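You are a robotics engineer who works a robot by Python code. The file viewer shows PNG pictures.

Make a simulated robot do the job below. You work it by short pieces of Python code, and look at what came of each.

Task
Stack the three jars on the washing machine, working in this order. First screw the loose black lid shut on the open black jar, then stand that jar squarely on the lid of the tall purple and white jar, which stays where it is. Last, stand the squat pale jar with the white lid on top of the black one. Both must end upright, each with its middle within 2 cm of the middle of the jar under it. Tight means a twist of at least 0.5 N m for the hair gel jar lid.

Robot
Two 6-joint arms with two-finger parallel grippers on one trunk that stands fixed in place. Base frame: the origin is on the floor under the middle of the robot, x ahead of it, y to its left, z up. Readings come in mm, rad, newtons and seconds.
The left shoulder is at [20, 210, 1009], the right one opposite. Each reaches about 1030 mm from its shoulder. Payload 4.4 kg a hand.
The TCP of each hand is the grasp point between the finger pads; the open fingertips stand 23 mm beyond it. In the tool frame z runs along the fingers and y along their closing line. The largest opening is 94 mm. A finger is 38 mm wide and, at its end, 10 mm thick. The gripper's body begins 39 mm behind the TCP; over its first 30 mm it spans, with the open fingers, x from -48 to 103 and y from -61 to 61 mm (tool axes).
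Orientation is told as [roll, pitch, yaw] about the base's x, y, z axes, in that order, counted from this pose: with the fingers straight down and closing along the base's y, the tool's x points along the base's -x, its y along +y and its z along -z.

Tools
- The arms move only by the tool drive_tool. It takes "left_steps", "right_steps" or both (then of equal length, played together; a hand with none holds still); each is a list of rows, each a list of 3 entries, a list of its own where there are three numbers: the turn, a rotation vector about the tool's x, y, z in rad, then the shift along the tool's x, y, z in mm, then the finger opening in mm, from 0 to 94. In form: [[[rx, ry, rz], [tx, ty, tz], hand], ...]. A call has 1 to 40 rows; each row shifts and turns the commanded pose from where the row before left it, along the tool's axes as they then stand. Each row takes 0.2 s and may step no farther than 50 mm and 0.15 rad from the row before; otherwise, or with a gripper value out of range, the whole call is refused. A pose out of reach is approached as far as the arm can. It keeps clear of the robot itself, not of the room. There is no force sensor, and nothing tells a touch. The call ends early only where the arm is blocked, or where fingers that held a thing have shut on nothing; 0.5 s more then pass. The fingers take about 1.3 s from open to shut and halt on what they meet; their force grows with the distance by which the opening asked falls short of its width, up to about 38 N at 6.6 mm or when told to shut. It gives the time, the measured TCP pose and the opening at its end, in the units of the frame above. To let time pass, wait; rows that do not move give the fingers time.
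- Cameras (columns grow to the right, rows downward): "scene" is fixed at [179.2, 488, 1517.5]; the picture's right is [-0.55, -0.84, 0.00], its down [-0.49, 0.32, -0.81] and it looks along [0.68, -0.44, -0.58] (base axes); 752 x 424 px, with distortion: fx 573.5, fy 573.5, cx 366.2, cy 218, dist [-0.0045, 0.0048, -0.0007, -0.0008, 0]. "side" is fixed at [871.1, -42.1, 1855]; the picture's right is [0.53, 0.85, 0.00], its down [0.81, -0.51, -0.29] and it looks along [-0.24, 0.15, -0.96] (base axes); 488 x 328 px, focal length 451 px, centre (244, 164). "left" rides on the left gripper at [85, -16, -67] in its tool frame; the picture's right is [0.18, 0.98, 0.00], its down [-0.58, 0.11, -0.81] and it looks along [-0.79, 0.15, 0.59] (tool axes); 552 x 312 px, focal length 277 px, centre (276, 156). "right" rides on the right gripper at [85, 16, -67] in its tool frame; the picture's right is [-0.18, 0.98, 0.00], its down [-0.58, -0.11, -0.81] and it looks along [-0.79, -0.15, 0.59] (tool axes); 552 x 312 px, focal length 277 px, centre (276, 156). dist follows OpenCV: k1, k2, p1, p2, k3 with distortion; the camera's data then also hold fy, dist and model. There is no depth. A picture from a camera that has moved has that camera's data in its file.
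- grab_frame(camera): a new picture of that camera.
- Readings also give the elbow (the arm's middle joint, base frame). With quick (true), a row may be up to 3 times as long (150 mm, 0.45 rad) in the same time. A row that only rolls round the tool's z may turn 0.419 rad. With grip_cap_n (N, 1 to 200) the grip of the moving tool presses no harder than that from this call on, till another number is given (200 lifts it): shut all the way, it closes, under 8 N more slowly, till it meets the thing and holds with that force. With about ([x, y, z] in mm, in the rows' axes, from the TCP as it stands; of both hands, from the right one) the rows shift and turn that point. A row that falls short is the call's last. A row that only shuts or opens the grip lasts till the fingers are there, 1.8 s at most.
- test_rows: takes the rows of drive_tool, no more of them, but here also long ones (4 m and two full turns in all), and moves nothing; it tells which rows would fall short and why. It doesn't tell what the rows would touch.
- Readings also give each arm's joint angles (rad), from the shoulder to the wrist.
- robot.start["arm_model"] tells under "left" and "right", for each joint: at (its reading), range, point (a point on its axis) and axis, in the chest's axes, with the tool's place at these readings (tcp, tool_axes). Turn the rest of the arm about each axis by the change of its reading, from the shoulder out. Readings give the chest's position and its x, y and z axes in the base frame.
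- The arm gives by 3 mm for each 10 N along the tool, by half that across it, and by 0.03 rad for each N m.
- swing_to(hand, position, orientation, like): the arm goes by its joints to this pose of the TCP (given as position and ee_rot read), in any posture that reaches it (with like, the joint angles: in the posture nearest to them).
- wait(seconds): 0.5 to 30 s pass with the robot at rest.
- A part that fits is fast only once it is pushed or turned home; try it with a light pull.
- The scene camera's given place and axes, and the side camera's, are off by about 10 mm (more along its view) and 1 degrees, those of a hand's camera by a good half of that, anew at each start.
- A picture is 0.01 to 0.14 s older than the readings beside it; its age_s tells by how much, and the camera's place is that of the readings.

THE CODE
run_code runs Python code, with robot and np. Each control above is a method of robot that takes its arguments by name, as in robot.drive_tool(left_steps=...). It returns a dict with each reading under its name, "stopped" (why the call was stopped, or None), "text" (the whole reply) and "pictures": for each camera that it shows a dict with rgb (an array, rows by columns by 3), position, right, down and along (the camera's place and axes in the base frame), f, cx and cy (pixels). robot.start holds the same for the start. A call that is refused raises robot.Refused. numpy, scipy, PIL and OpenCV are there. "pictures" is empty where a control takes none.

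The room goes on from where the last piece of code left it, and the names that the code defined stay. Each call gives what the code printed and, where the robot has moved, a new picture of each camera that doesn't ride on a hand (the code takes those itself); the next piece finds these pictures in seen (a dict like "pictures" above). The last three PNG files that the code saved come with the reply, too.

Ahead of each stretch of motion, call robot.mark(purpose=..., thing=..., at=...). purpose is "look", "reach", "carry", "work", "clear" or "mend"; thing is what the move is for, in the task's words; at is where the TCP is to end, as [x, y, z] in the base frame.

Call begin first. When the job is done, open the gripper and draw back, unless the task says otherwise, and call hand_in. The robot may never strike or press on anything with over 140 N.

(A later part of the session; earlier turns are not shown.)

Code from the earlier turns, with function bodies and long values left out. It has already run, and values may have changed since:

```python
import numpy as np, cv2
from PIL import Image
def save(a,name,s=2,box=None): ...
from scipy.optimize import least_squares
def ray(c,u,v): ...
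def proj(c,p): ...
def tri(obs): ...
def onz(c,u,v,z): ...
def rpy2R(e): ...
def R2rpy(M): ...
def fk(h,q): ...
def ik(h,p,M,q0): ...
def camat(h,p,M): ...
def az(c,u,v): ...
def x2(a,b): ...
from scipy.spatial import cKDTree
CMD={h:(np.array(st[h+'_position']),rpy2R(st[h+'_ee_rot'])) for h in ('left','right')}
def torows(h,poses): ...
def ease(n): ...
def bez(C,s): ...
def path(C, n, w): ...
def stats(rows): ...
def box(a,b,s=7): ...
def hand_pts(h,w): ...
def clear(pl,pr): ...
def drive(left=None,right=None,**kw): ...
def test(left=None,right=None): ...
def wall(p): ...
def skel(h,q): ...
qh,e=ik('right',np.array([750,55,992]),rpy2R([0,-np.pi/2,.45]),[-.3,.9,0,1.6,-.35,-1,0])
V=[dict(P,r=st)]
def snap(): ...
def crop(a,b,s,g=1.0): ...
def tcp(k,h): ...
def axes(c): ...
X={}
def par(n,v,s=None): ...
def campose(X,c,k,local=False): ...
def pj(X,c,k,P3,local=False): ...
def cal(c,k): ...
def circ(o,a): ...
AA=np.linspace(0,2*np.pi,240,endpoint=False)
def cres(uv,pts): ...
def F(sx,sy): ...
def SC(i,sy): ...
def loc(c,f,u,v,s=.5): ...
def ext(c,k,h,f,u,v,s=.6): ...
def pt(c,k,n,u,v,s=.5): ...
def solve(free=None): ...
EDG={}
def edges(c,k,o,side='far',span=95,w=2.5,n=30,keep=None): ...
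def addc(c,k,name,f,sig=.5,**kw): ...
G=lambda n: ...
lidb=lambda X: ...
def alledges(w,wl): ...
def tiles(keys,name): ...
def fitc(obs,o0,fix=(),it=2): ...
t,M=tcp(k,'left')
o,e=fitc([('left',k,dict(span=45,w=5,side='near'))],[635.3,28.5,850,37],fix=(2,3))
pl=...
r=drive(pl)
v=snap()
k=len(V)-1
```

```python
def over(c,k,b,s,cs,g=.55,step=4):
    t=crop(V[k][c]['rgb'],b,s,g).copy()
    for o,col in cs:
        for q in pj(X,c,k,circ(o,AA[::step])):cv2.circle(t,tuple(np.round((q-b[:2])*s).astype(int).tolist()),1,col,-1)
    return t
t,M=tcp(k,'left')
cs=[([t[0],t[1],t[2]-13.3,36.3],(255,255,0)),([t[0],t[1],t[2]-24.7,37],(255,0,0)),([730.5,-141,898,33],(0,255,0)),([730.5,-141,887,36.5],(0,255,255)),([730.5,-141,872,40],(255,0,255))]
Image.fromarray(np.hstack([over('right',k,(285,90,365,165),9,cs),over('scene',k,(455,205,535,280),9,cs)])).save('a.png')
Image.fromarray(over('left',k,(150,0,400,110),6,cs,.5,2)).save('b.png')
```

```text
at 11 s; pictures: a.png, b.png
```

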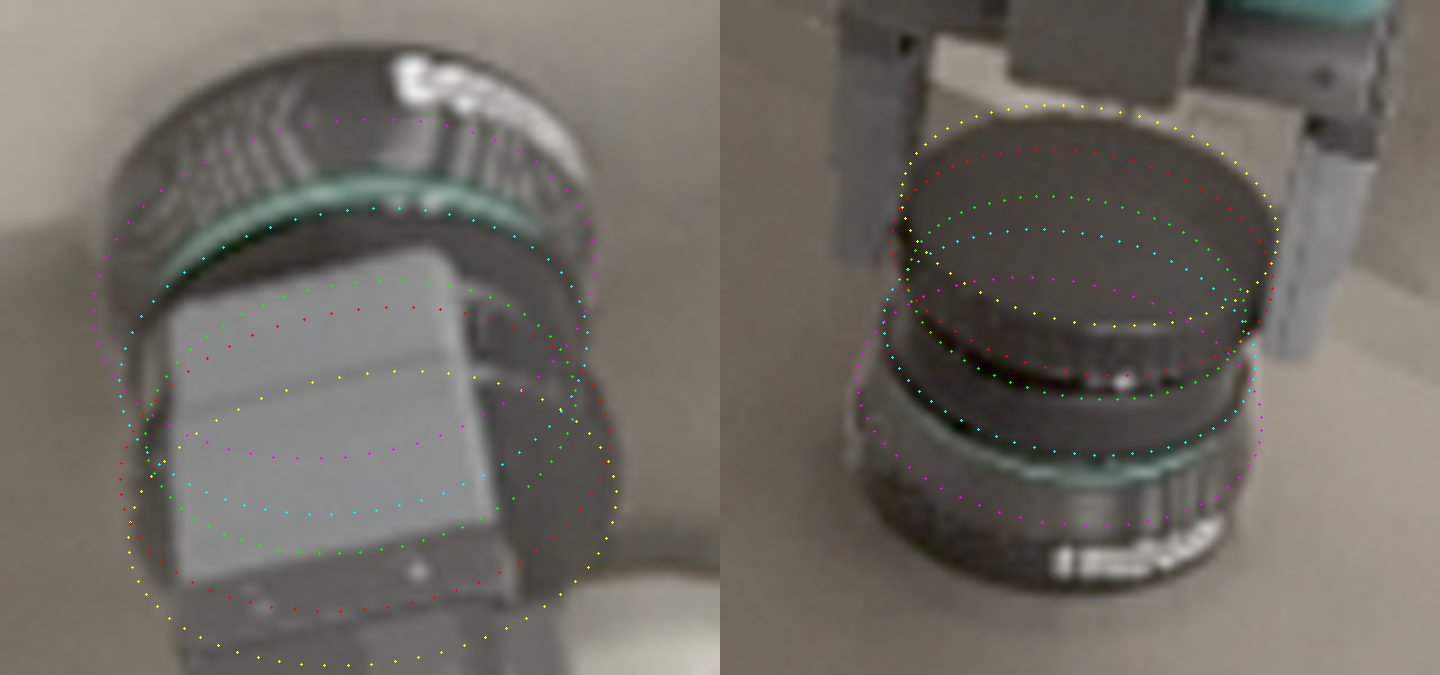

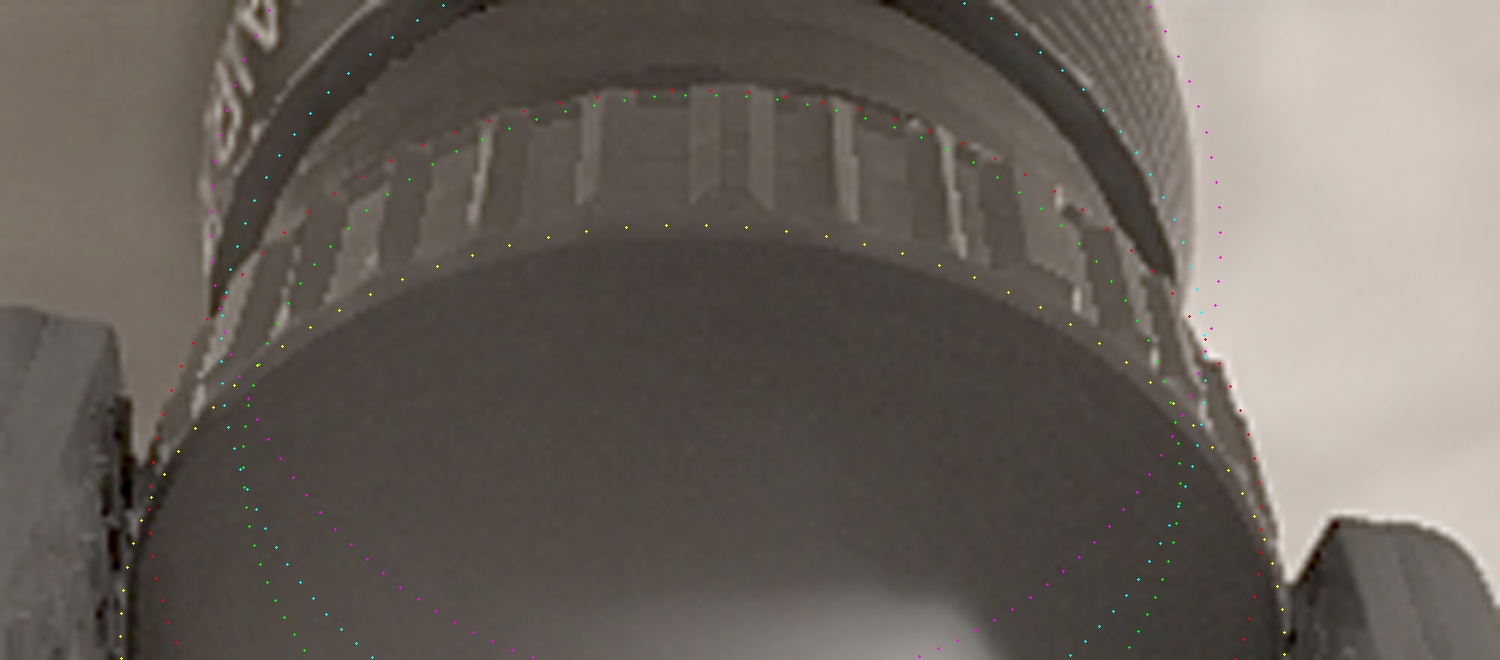

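```python
JX,JY=731.3,-140.9
robot.mark(purpose='carry',thing='loose black lid',at=[JX,JY,914])
pl=path([[730.5,-141,930,0,0,2.2],[JX,JY,926,0,0,2.2],[JX,JY,920,0,0,2.2],[JX,JY,913.5,0,0,2.2]],6,0)
r=drive(pl)
v=snap();k=len(V)-1
def look(k,name='a.png',cs=[]):
    Image.fromarray(np.vstack([np.hstack([over('right',k,(280,85,370,165),8,cs),over('scene',k,(450,200,540,280),8,cs)]),over('left',k,(96,0,456,190),4,cs)])).save(name)
look(k)
```

```text
stopped: None t 12.8
left [732.2, -141.3, 917.1] [0.0, -0.001, 2.2] w 72.6 dp [ 0.9 -0.4  3.6] drot [ 0.001  0.001 -0.   ] q [-0.552, 1.225, 0.0, 0.955, -0.321, 1.169, 2.909]
right [545.2, -259.1, 1086.1] [-0.003, -0.003, 0.45] w 94.0 dp [0.2 0.9 1.1] drot [-0.001 -0.004 -0.   ] q [-0.199, 0.326, 0.0, 1.911, -0.41, 1.012, -0.012]
at 13 s; pictures: scene, side, a.png
```

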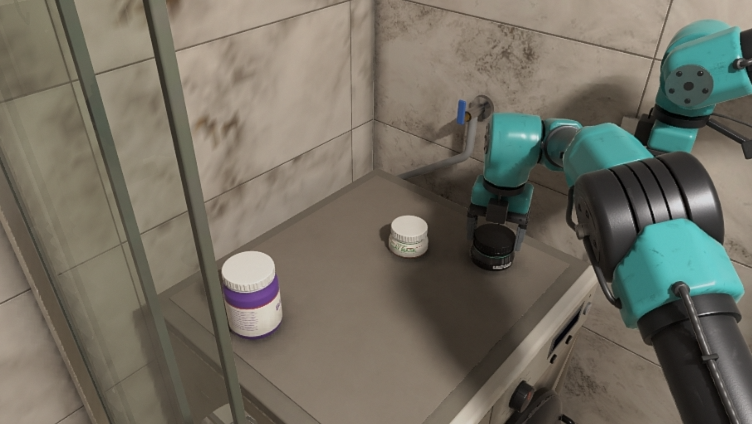

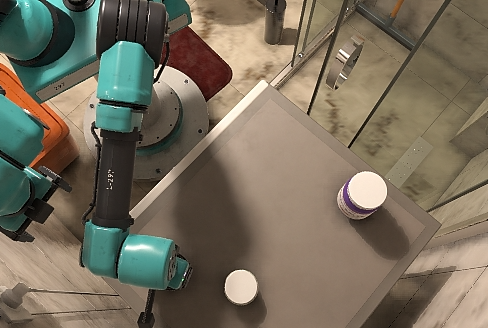

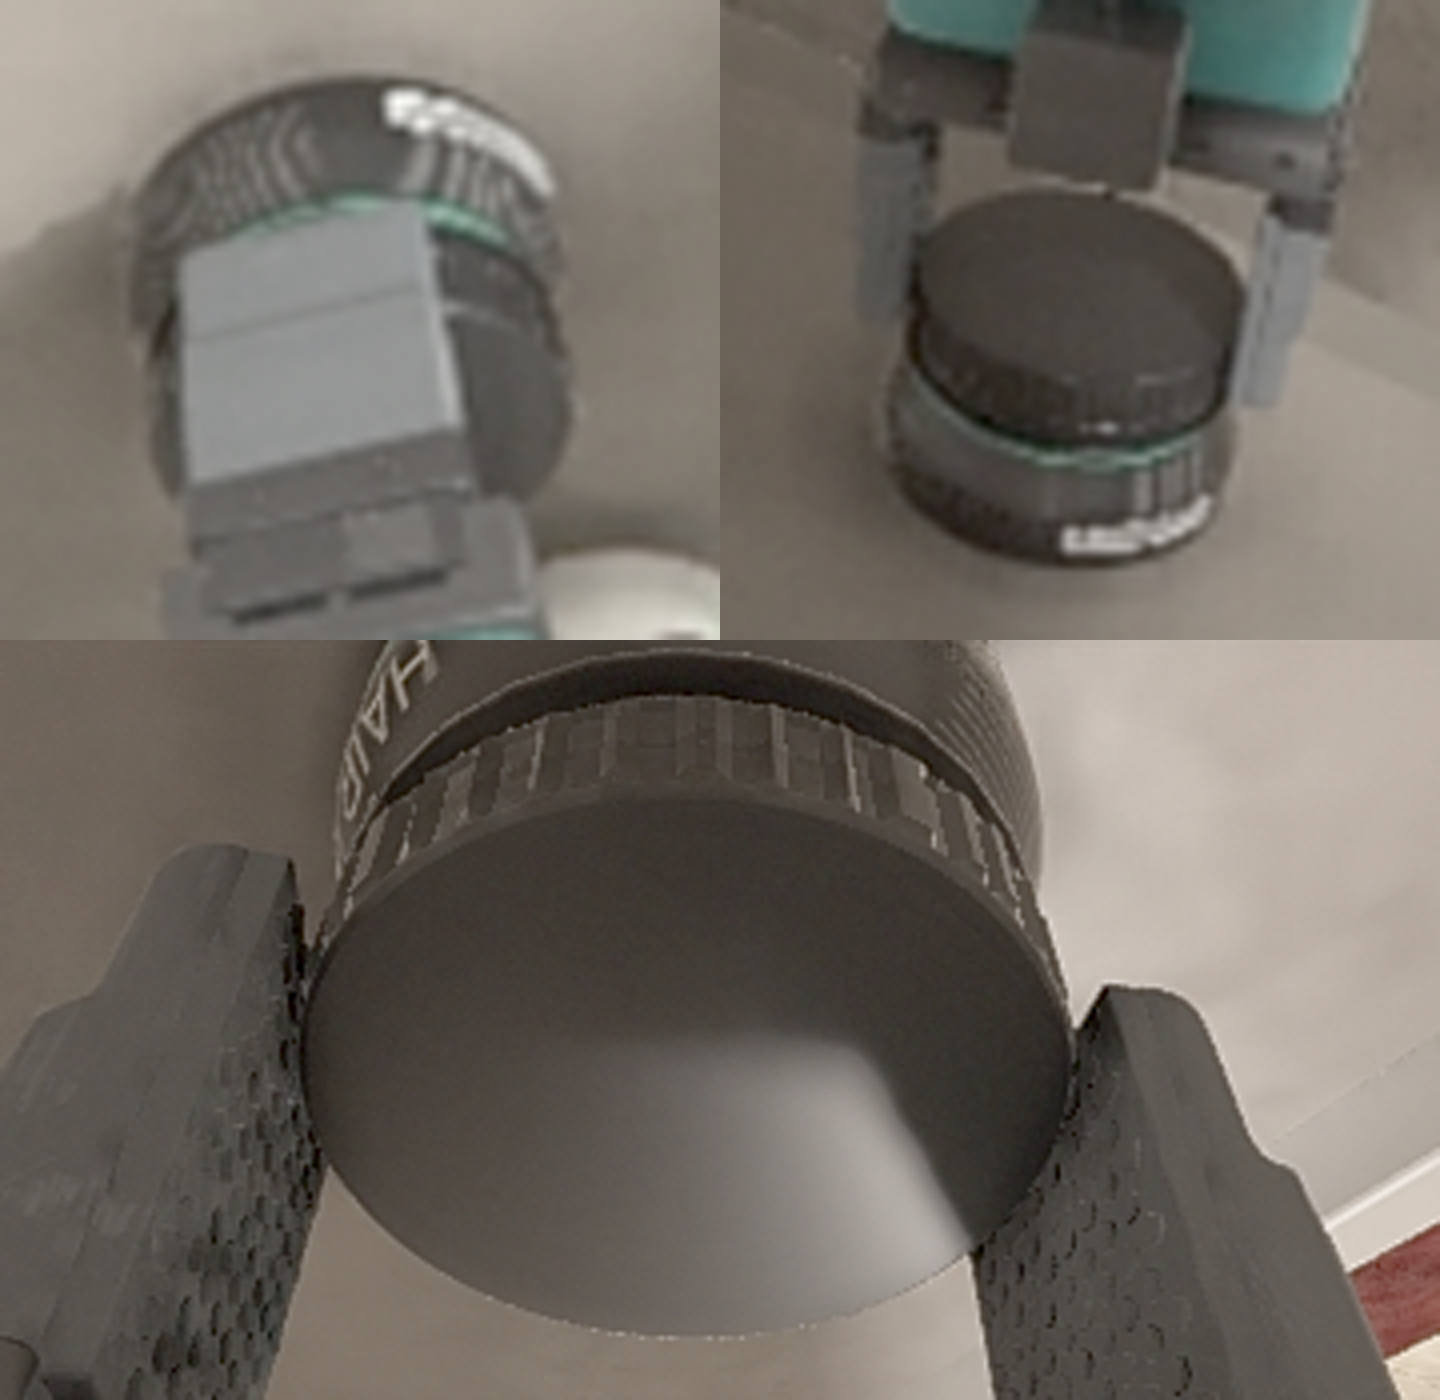

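```python
robot.mark(purpose='work',thing='black lid on the black jar',at=[JX,JY,913])
def twist(y0,y1,z0,z1,n,w=0,xy=None):
    xy=xy or (JX,JY)
    return [(np.array([xy[0],xy[1],z0+(z1-z0)*s]),rpy2R([0,0,y0+(y1-y0)*s]),w) for s in ease(n)]
pl=twist(2.2,-0.9,913.5,911.3,14);print(stats(torows('left',pl)))
r=drive(pl)
v=snap();k=len(V)-1;look(k)
```

```text
(np.float64(0.291924198250729), np.float64(0.20717201166178256))
stopped: None t 16.0
left [730.8, -141.0, 916.1] [0.0, 0.0, -0.898] w 72.6 dp [-0.5 -0.1  4.8] drot [0.    0.    0.002] q [-0.552, 1.227, 0.0, 0.956, -0.325, 1.166, -0.188]
right [545.1, -259.1, 1086.1] [-0.003, -0.003, 0.45] w 94.0 dp [0.1 0.9 1.1] drot [-0.001 -0.004 -0.   ] q [-0.199, 0.326, 0.0, 1.911, -0.41, 1.012, -0.012]
at 16 s; pictures: scene, side, a.png
```

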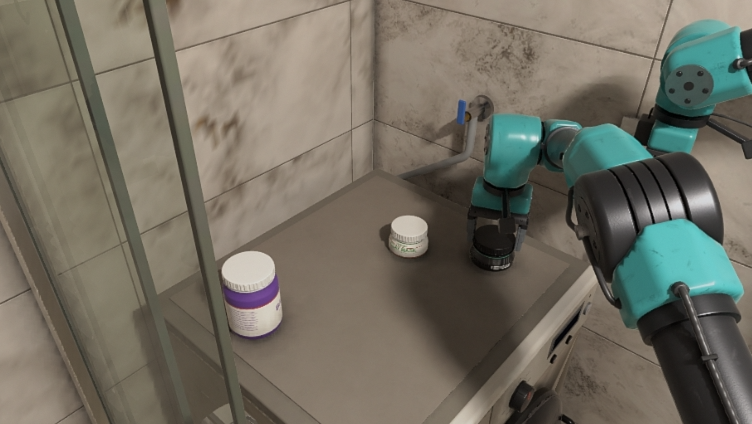

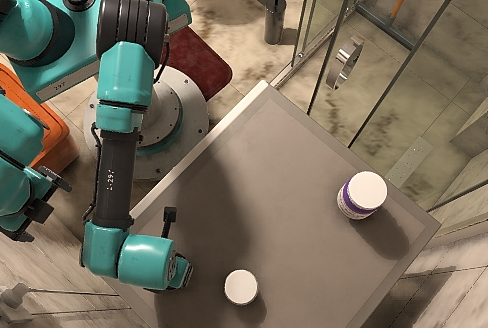

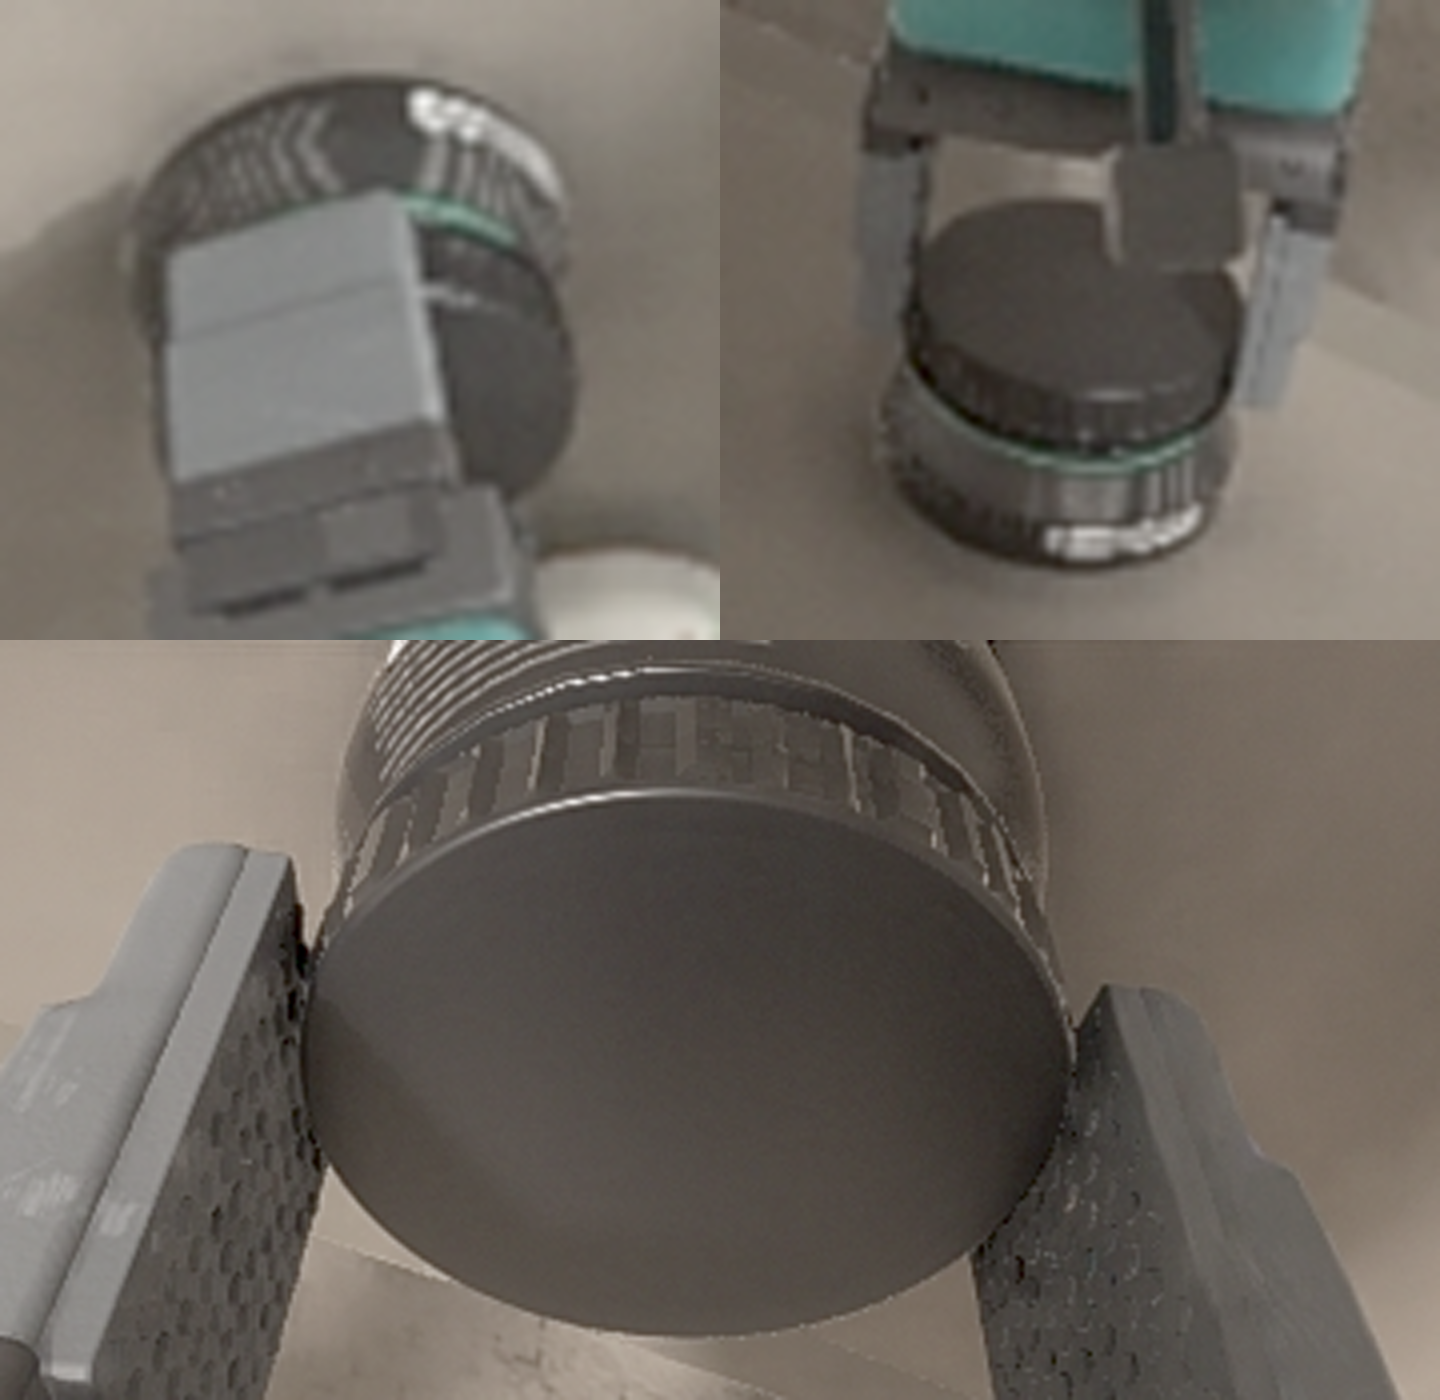

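```python
pl=twist(-0.9,-3.0,911.3,910.2,10);print(stats(torows('left',pl)))
r=drive(pl)
v=snap();k=len(V)-1;look(k)
```

```text
(np.float64(0.27552000000000015), np.float64(0.14431999999999334))
stopped: None t 18.3
left [732.2, -141.3, 914.2] [0.002, 0.001, -3.0] w 72.6 dp [ 0.9 -0.4  4. ] drot [-0.002 -0.001 -0.   ] q [-0.55, 1.229, 0.0, 0.955, -0.323, 1.166, -2.288]
right [545.1, -259.1, 1086.1] [-0.003, -0.003, 0.45] w 94.0 dp [0.1 0.9 1.1] drot [-0.001 -0.004 -0.   ] q [-0.199, 0.326, 0.0, 1.911, -0.41, 1.012, -0.012]
at 18 s; pictures: scene, side, a.png
```

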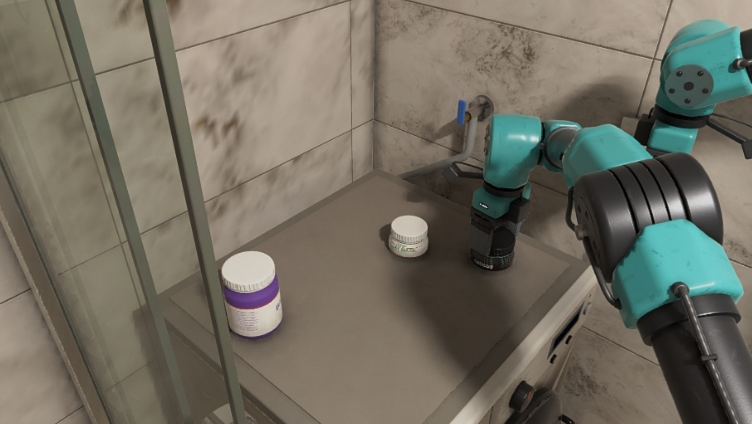

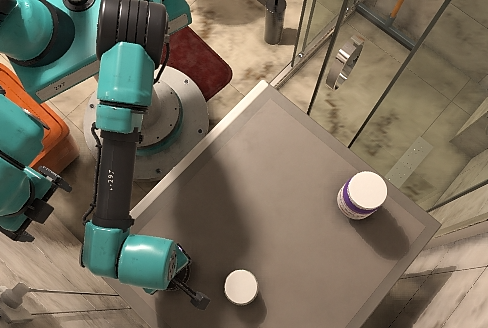

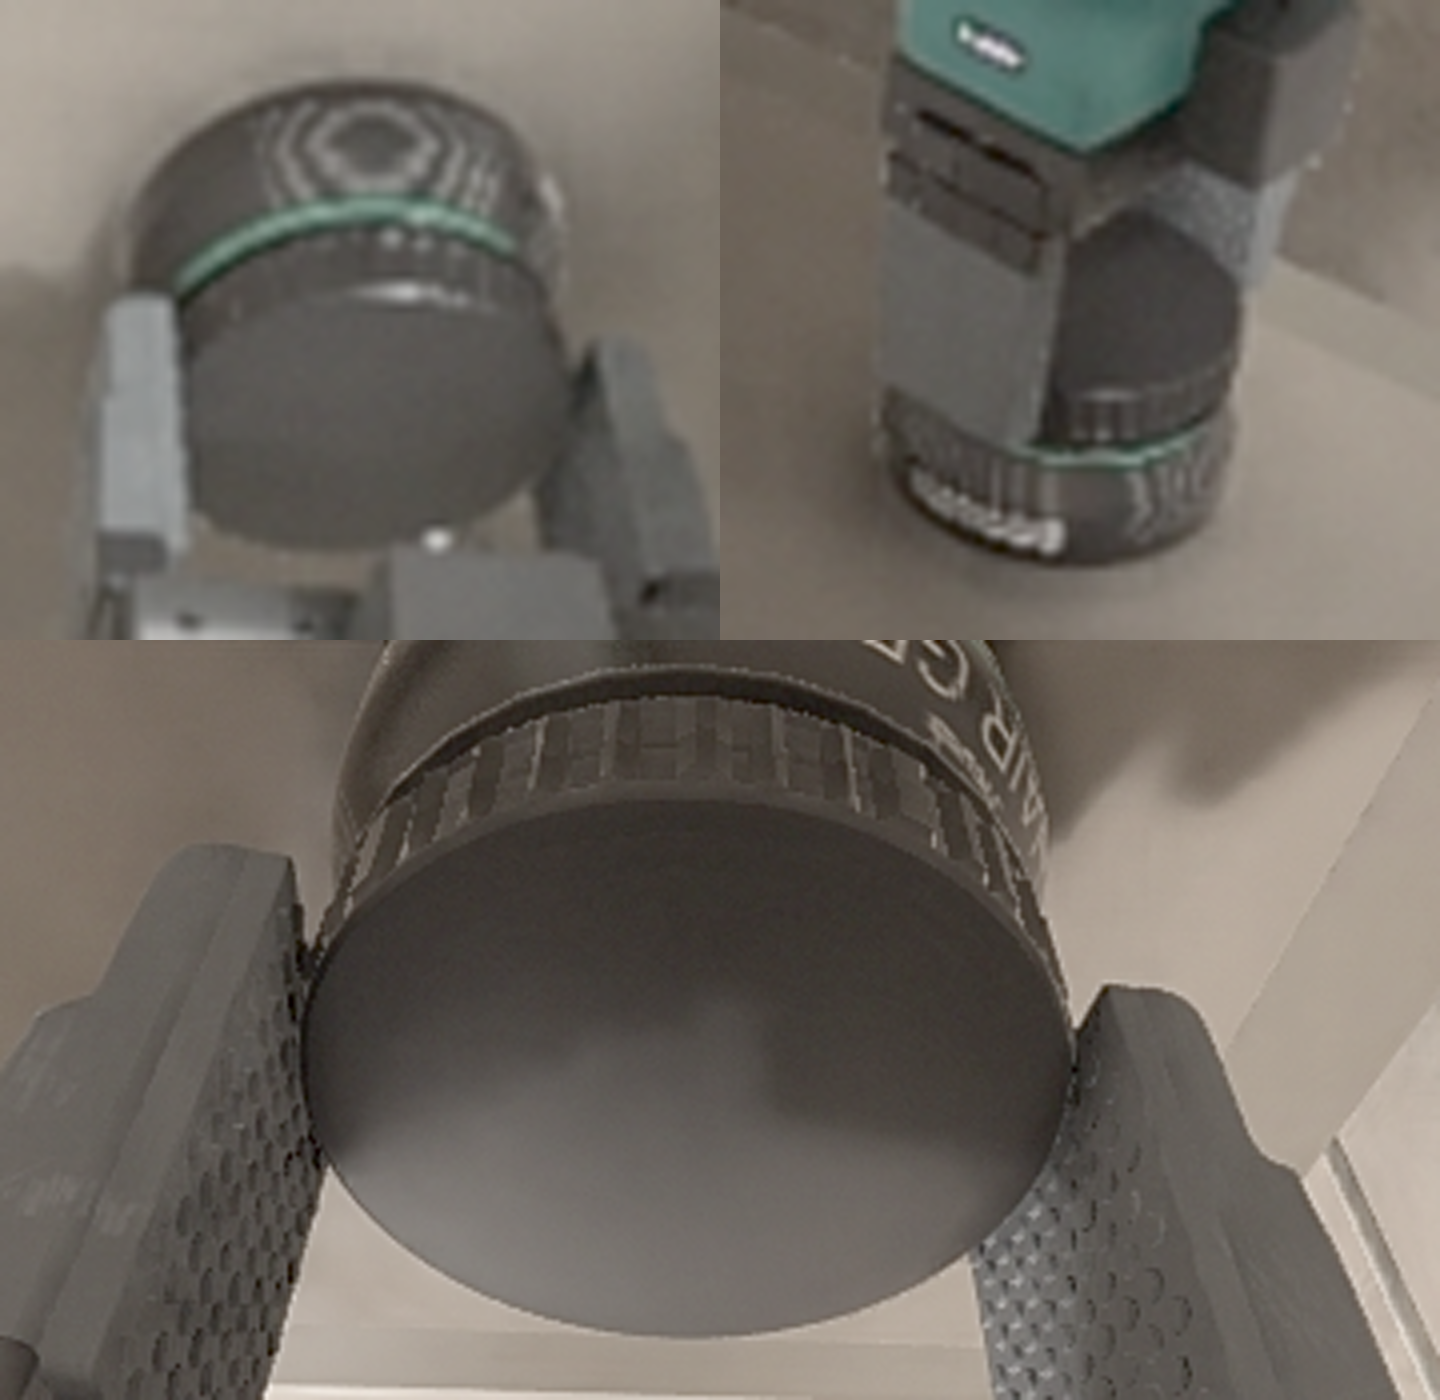

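```python
robot.mark(purpose='carry',thing='black jar, to the other hand for tightening its lid',at=[765,60,1045])
pl=twist(-3.0,-3.0,910.2,925,4)
r=drive(pl)
v=snap();k=len(V)-1;look(k)
```

```text
stopped: None t 19.6
left [729.9, -141.1, 925.6] [0.002, 0.001, -3.001] w 72.6 dp [-1.4 -0.2  0.6] drot [-0.002 -0.001 -0.001] q [-0.555, 1.216, 0.0, 0.953, -0.319, 1.18, -2.292]
right [545.3, -259.2, 1086.0] [-0.003, -0.003, 0.45] w 94.0 dp [0.3 0.8 1. ] drot [-0.001 -0.004 -0.   ] q [-0.199, 0.326, 0.0, 1.911, -0.41, 1.012, -0.012]
at 20 s; pictures: scene, side, a.png
```

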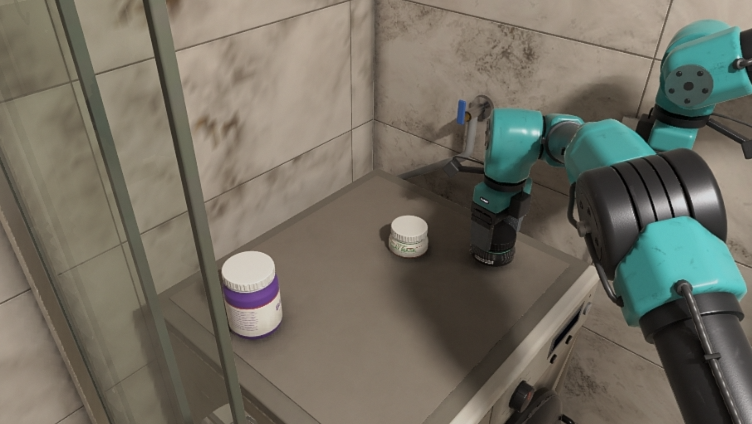

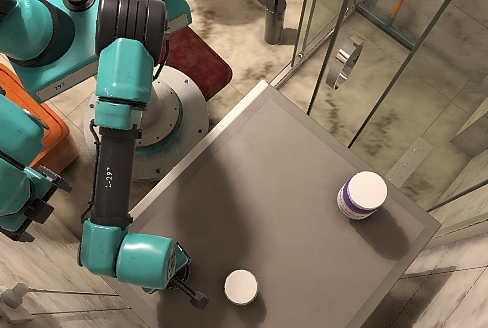

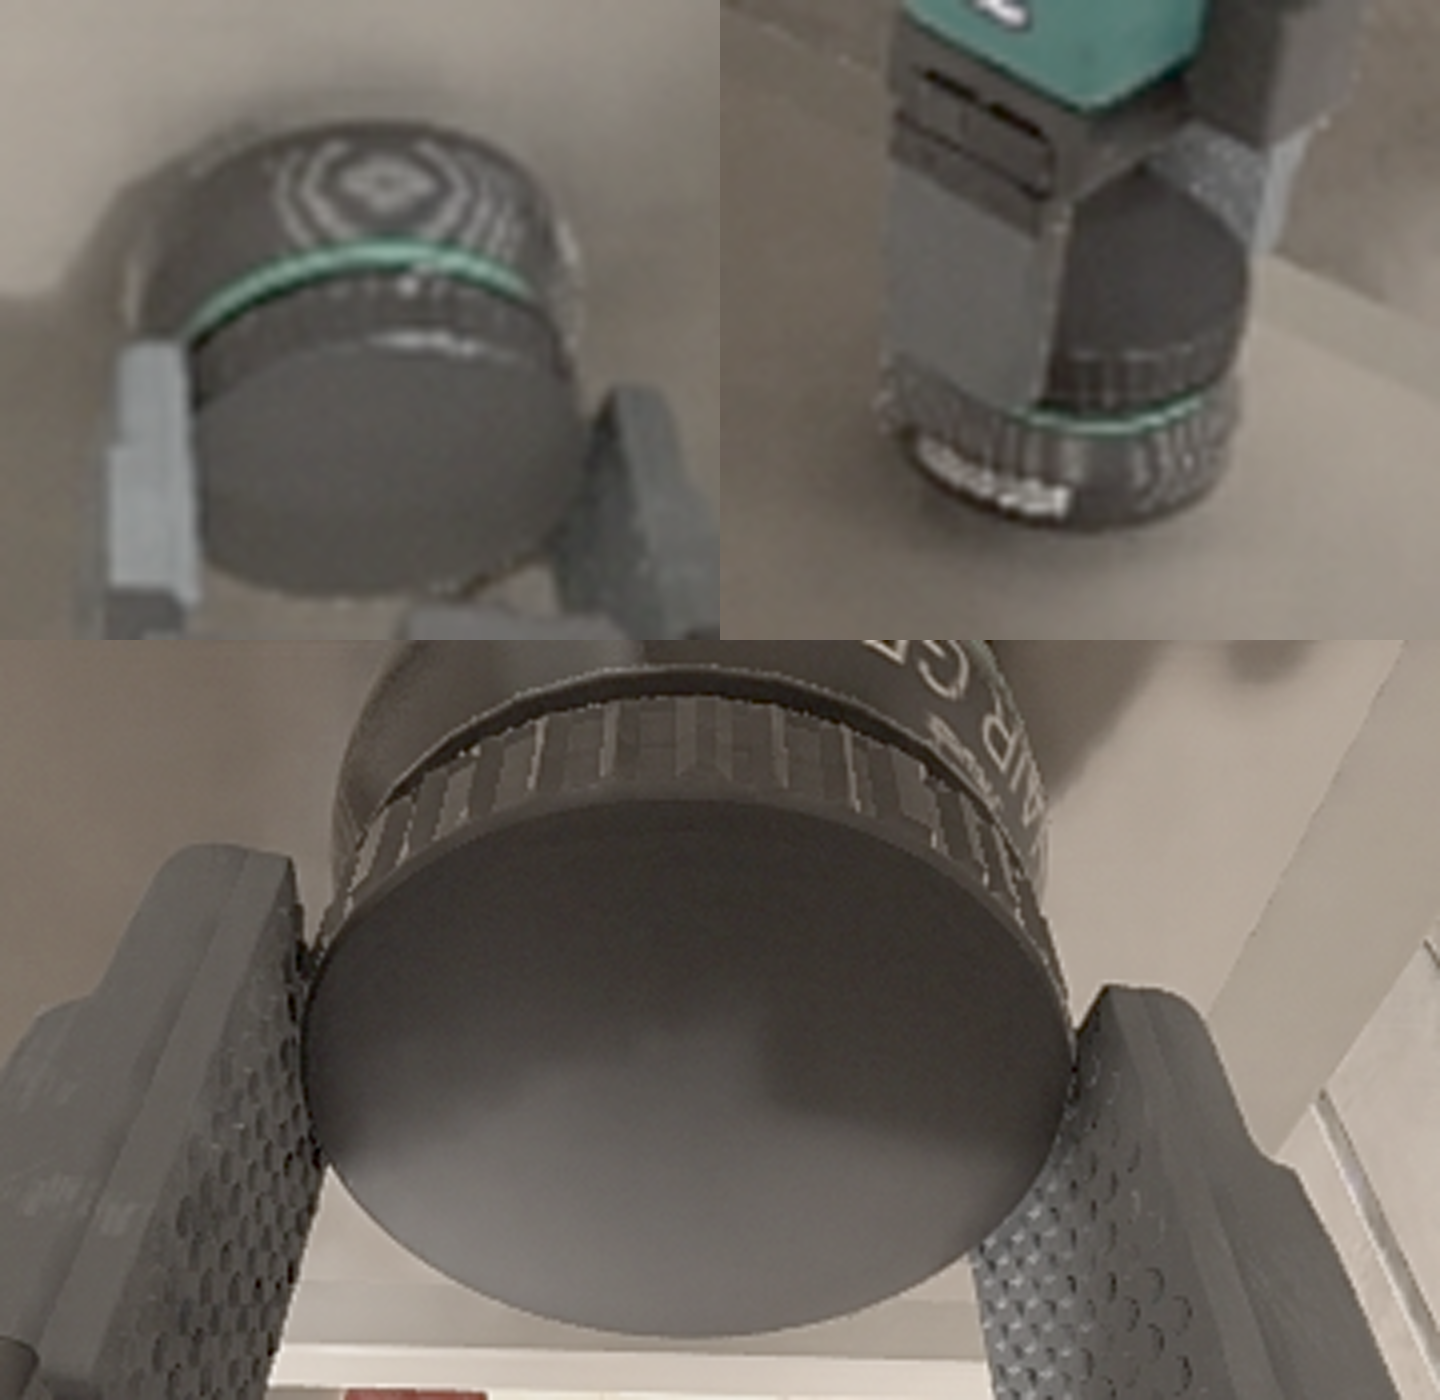

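```python
MX,MY,MZ=770.,70.,1050.
AZ=0.45; dv=np.array([np.cos(AZ),np.sin(AZ),0]); RH=rpy2R([0,-np.pi/2,AZ])
hold=np.array([MX,MY,MZ-64.2+11])-9*dv; pre=hold-70*dv
def jpath(h,q0,p1,M1,qg,n,w,ss=None):
    p0,M0=CMD[h];qa,_=ik(h,p0,M0,q0);qb,_=ik(h,p1,M1,qg);out=[];Q=[]
    for s in (ease(n) if ss is None else ss):
        q=qa+(qb-qa)*s;p,M,_=fk(h,q);u,_,vt=np.linalg.svd(M);out.append((p,u@vt,w));Q.append(q)
    out[-1]=(p1,M1,w);return out,Q
N=18
pr,Qr=jpath('right',r['right_joint angles'],pre,RH,qh,N,94)
Y0=AZ-np.pi+0.5
pl=path([[JX,JY,925,0,0,-3.0],[JX+5,JY+30,1030,0,0,-2.8],[MX,MY,MZ,0,0,Y0]],14,0);pl+=[pl[-1]]*(N-14)
ql=r['left_joint angles']
for a,b,q in zip(pl,pr,Qr):
    ql,_=ik('left',a[0],a[1],ql);hp=hand_pts('right',94)@b[1].T+b[0]
    print(a[0].round(),b[0].round(),q.round(2),'wall',round(wall(fk('right',q)[2][3])),'low',hp[:,2].min().round(),'hands',round(clear(a,b)),'arms',cKDTree(skel('left',ql)[:75]).query(skel('right',q))[0].min().round())
pr2=[(pre+(hold-pre)*s,RH,94) for s in ease(5)]+[(hold,RH,79)]
pl3=twist(Y0,Y0-1.0,MZ,MZ,8,0,(MX,MY))
test(pl+[pl[-1]]*6+pl3,pr+pr2+[pr2[-1]]*8)
```

```text
[ 732. -139.  932.] [ 553. -249. 1079.] [-0.21  0.34  0.    1.91 -0.4   0.96 -0.02] wall 197 low 1054.0 hands 98 arms 176.0
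[ 732. -135.  942.] [ 565. -234. 1070.] [-0.21  0.36  0.    1.92 -0.38  0.88 -0.03] wall 200 low 1044.0 hands 86 arms 165.0
[ 733. -128.  955.] [ 579. -215. 1060.] [-0.22  0.38  0.    1.92 -0.36  0.79 -0.05] wall 203 low 1032.0 hands 73 arms 156.0
[ 735. -119.  969.] [ 595. -192. 1050.] [-0.24  0.41  0.    1.92 -0.34  0.68 -0.06] wall 207 low 1020.0 hands 59 arms 149.0
[ 737. -107.  983.] [ 611. -167. 1040.] [-0.25  0.44  0.    1.92 -0.32  0.55 -0.08] wall 212 low 1008.0 hands 47 arms 147.0
[740. -92. 996.] [ 628. -141. 1030.] [-0.26  0.48  0.    1.93 -0.29  0.41 -0.1 ] wall 218 low 997.0 hands 38 arms 150.0
[ 743.  -73. 1009.] [ 644. -114. 1022.] [-0.28  0.52  0.    1.93 -0.26  0.26 -0.12] wall 224 low 988.0 hands 33 arms 160.0
[ 747.  -52. 1020.] [ 658.  -88. 1015.] [-0.29  0.56  0.    1.93 -0.24  0.11 -0.14] wall 232 low 981.0 hands 32 arms 174.0
[ 752.  -29. 1029.] [ 671.  -64. 1010.] [-0.31  0.6   0.    1.94 -0.21 -0.05 -0.16] wall 241 low 965.0 hands 34 arms 191.0
[ 756.   -5. 1036.] [ 682.  -42. 1006.] [-0.33  0.64  0.    1.94 -0.18 -0.2  -0.19] wall 250 low 949.0 hands 32 arms 209.0
[ 760.   19. 1042.] [ 690.  -23. 1003.] [-0.34  0.68  0.    1.94 -0.15 -0.36 -0.21] wall 260 low 936.0 hands 36 arms 224.0
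[ 764.   40. 1046.] [ 697.   -7. 1001.] [-0.36  0.71  0.    1.95 -0.12 -0.5  -0.23] wall 269 low 924.0 hands 43 arms 236.0
[ 768.   58. 1049.] [ 700.    6. 1000.] [-0.37  0.75  0.    1.95 -0.09 -0.64 -0.25] wall 279 low 915.0 hands 49 arms 241.0
[ 770.   70. 1050.] [702.  17. 999.] [-0.39  0.78  0.    1.95 -0.07 -0.77 -0.27] wall 288 low 907.0 hands 49 arms 244.0
[ 770.   70. 1050.] [703.  24. 998.] [-0.4   0.81  0.    1.96 -0.05 -0.88 -0.28] wall 297 low 901.0 hands 50 arms 241.0
[ 770.   70. 1050.] [702.  30. 997.] [-0.41  0.84  0.    1.96 -0.03 -0.98 -0.3 ] wall 304 low 897.0 hands 53 arms 235.0
[ 770.   70. 1050.] [700.  33. 997.] [-0.42  0.86  0.    1.96 -0.02 -1.06 -0.31] wall 310 low 894.0 hands 54 arms 231.0
[ 770.   70. 1050.] [699.  36. 997.] [-0.42  0.87  0.    1.96 -0.01 -1.11 -0.32] wall 314 low 892.0 hands 54 arms 228.0
L (np.float64(0.1630859375), np.float64(25.463477147610174))
R (np.float64(0.11737517559846485), np.float64(32.4805522694154))
every row is in reach
at 20 s; pictures: scene, side
```

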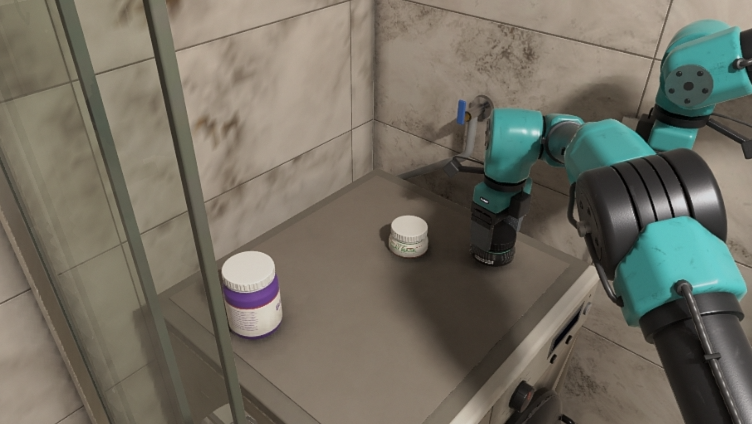

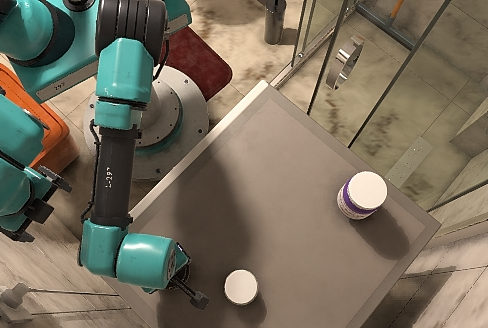

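```python
robot.mark(purpose='carry',thing='black jar, to the other hand for tightening its lid',at=[MX,MY,MZ])
prr=[(CMD['right'][0],CMD['right'][1],94)]*4+pr; pll=pl+[pl[-1]]*4
print(min(clear(a,b) for a,b in zip(pll,prr)))
r=drive(pll,prr)
v=snap();k=len(V)-1
t,M=tcp(k,'left');cs=[([t[0],t[1],t[2]-64.2,33],(0,255,0)),([t[0],t[1],t[2]-50,39.5],(255,0,255)),([t[0],t[1],t[2]-24.7,37],(255,0,0))]
Image.fromarray(over('right',k,(0,0,552,312),3,cs,.7)).save('a.png');save(v['left']['rgb'],'b.png',2)
```

```text
49.477217033276204
stopped: None t 24.3
left [769.2, 70.4, 1049.6] [0.0, 0.0, -2.191] w 72.6 dp [-0.8  0.4 -0.4] drot [0.    0.    0.001] q [-0.354, 0.96, 0.0, 0.988, -0.337, 1.332, -1.733]
right [698.5, 36.7, 997.8] [0.997, -1.566, -0.549] w 94.0 dp [-0.365  1.062  1.   ] drot [ 0.002  0.004 -0.002] q [-0.421, 0.866, 0.0, 1.962, -0.005, -1.105, -0.312]
at 24 s; pictures: scene, side, a.png, b.png
```

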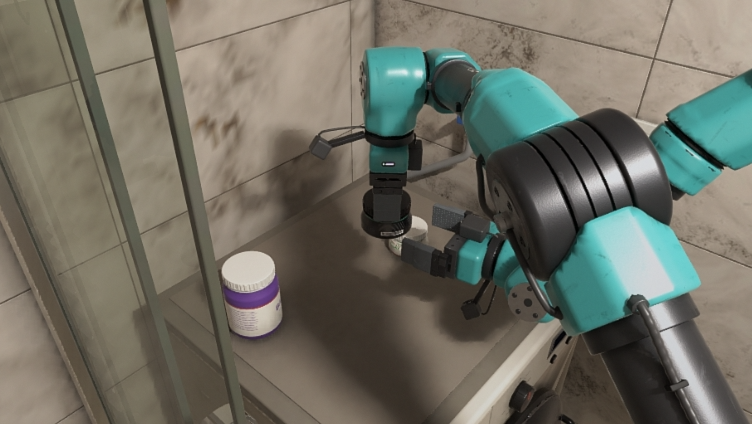

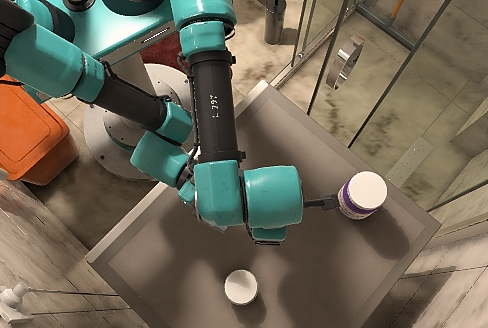

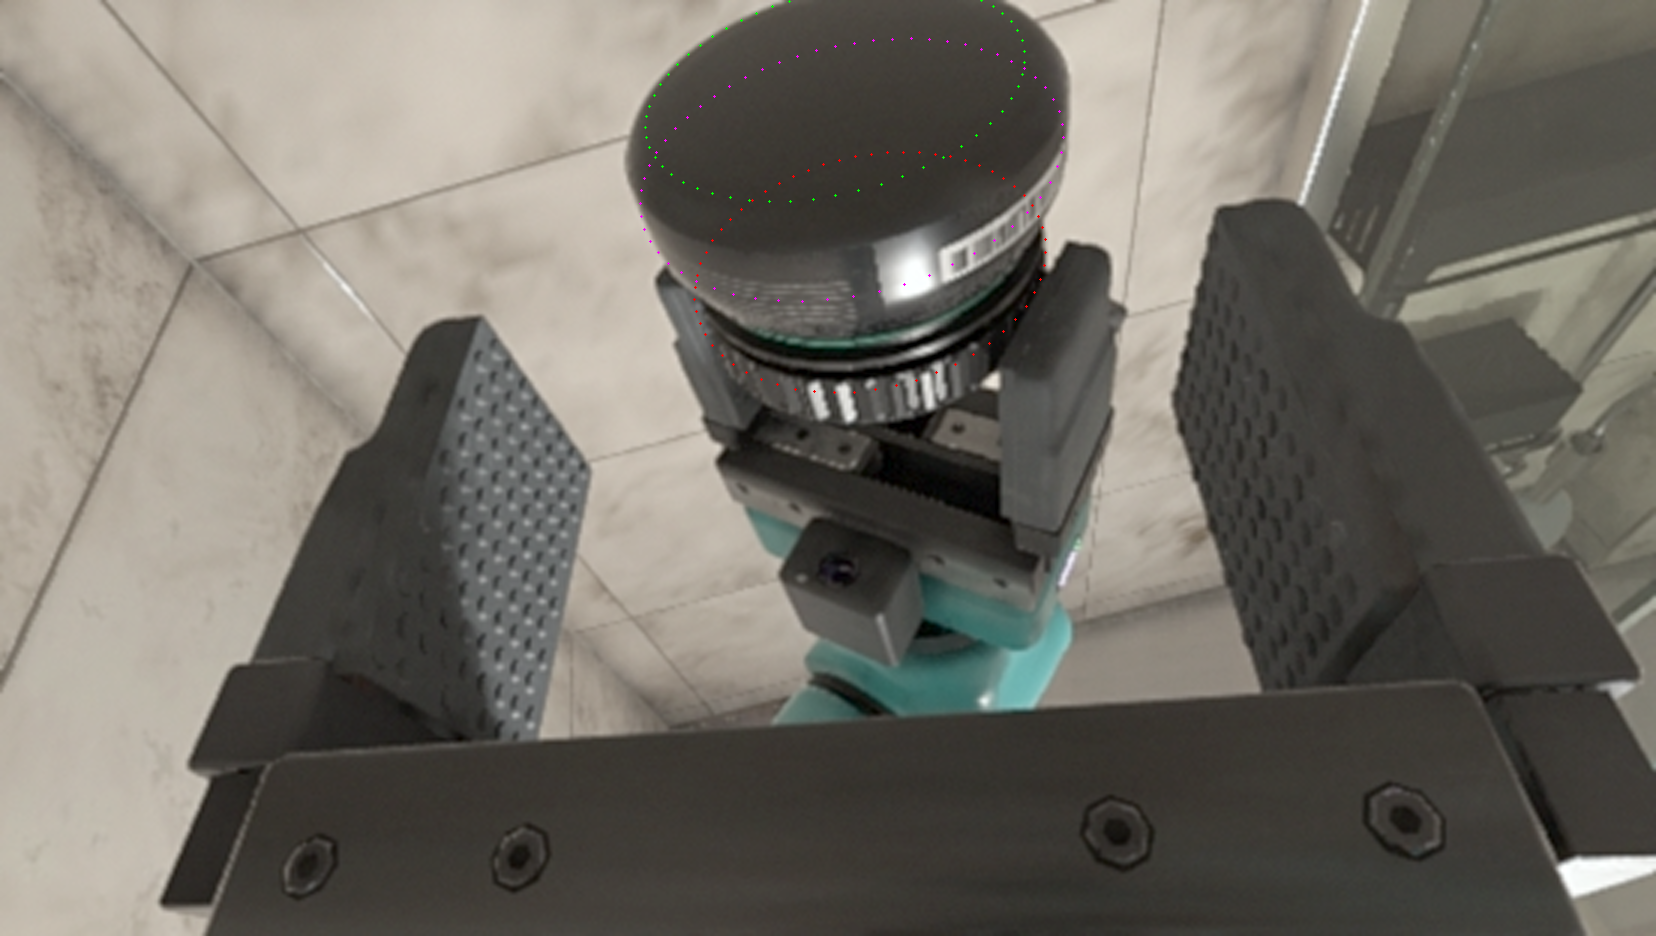

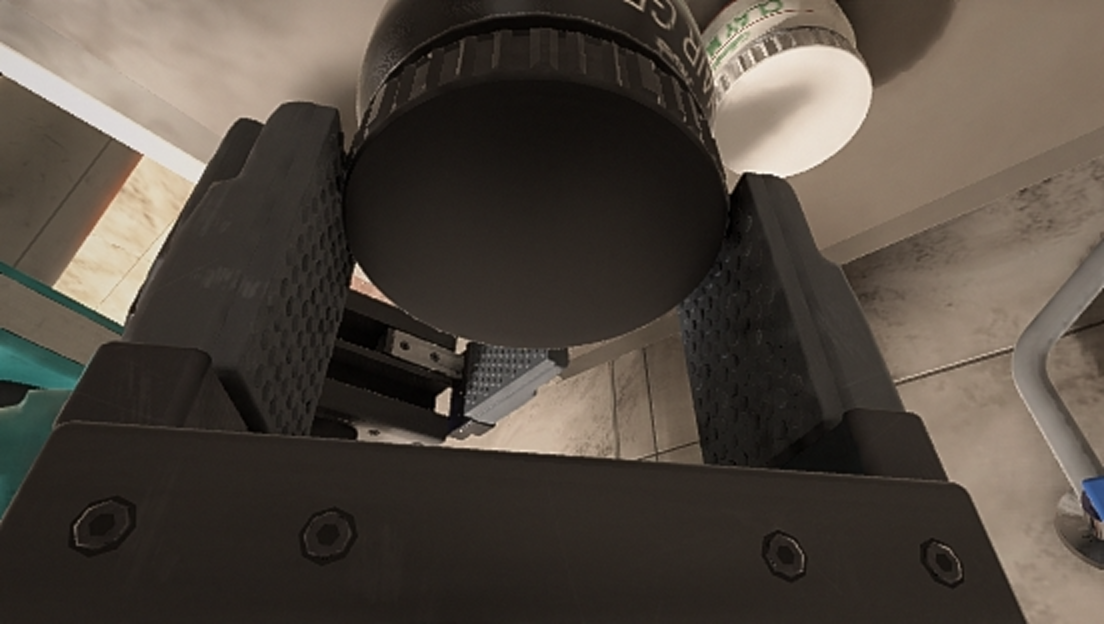

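```python
hold=hold+np.array([0,0,-1.])
robot.mark(purpose='reach',thing='black jar body',at=hold.tolist())
pr2=[(pre+(hold-pre)*s,RH,94) for s in ease(6)]+[(hold,RH,0)]
r=drive(None,pr2,grip_cap_n=36)
v=snap();k=len(V)-1;kh=k
def both(k,n='a.png'): Image.fromarray(np.vstack([crop(V[k]['left']['rgb'],(60,0,500,220),3,.6),crop(V[k]['right']['rgb'],(60,0,500,250),3,.6)])).save(n)
both(k)
```

```text
stopped: None t 26.9
left [769.2, 70.3, 1049.6] [0.002, -0.002, -2.191] w 72.6 dp [-0.8  0.3 -0.4] drot [-0.003 -0.     0.001] q [-0.354, 0.96, 0.0, 0.99, -0.337, 1.332, -1.733]
right [763.2, 67.2, 997.3] [0.898, -1.565, -0.445] w 78.6 dp [1.304 1.115 1.5  ] drot [0.003 0.005 0.003] q [-0.421, 0.96, 0.0, 1.724, -0.007, -0.96, -0.311]
at 27 s; pictures: scene, side, a.png
```

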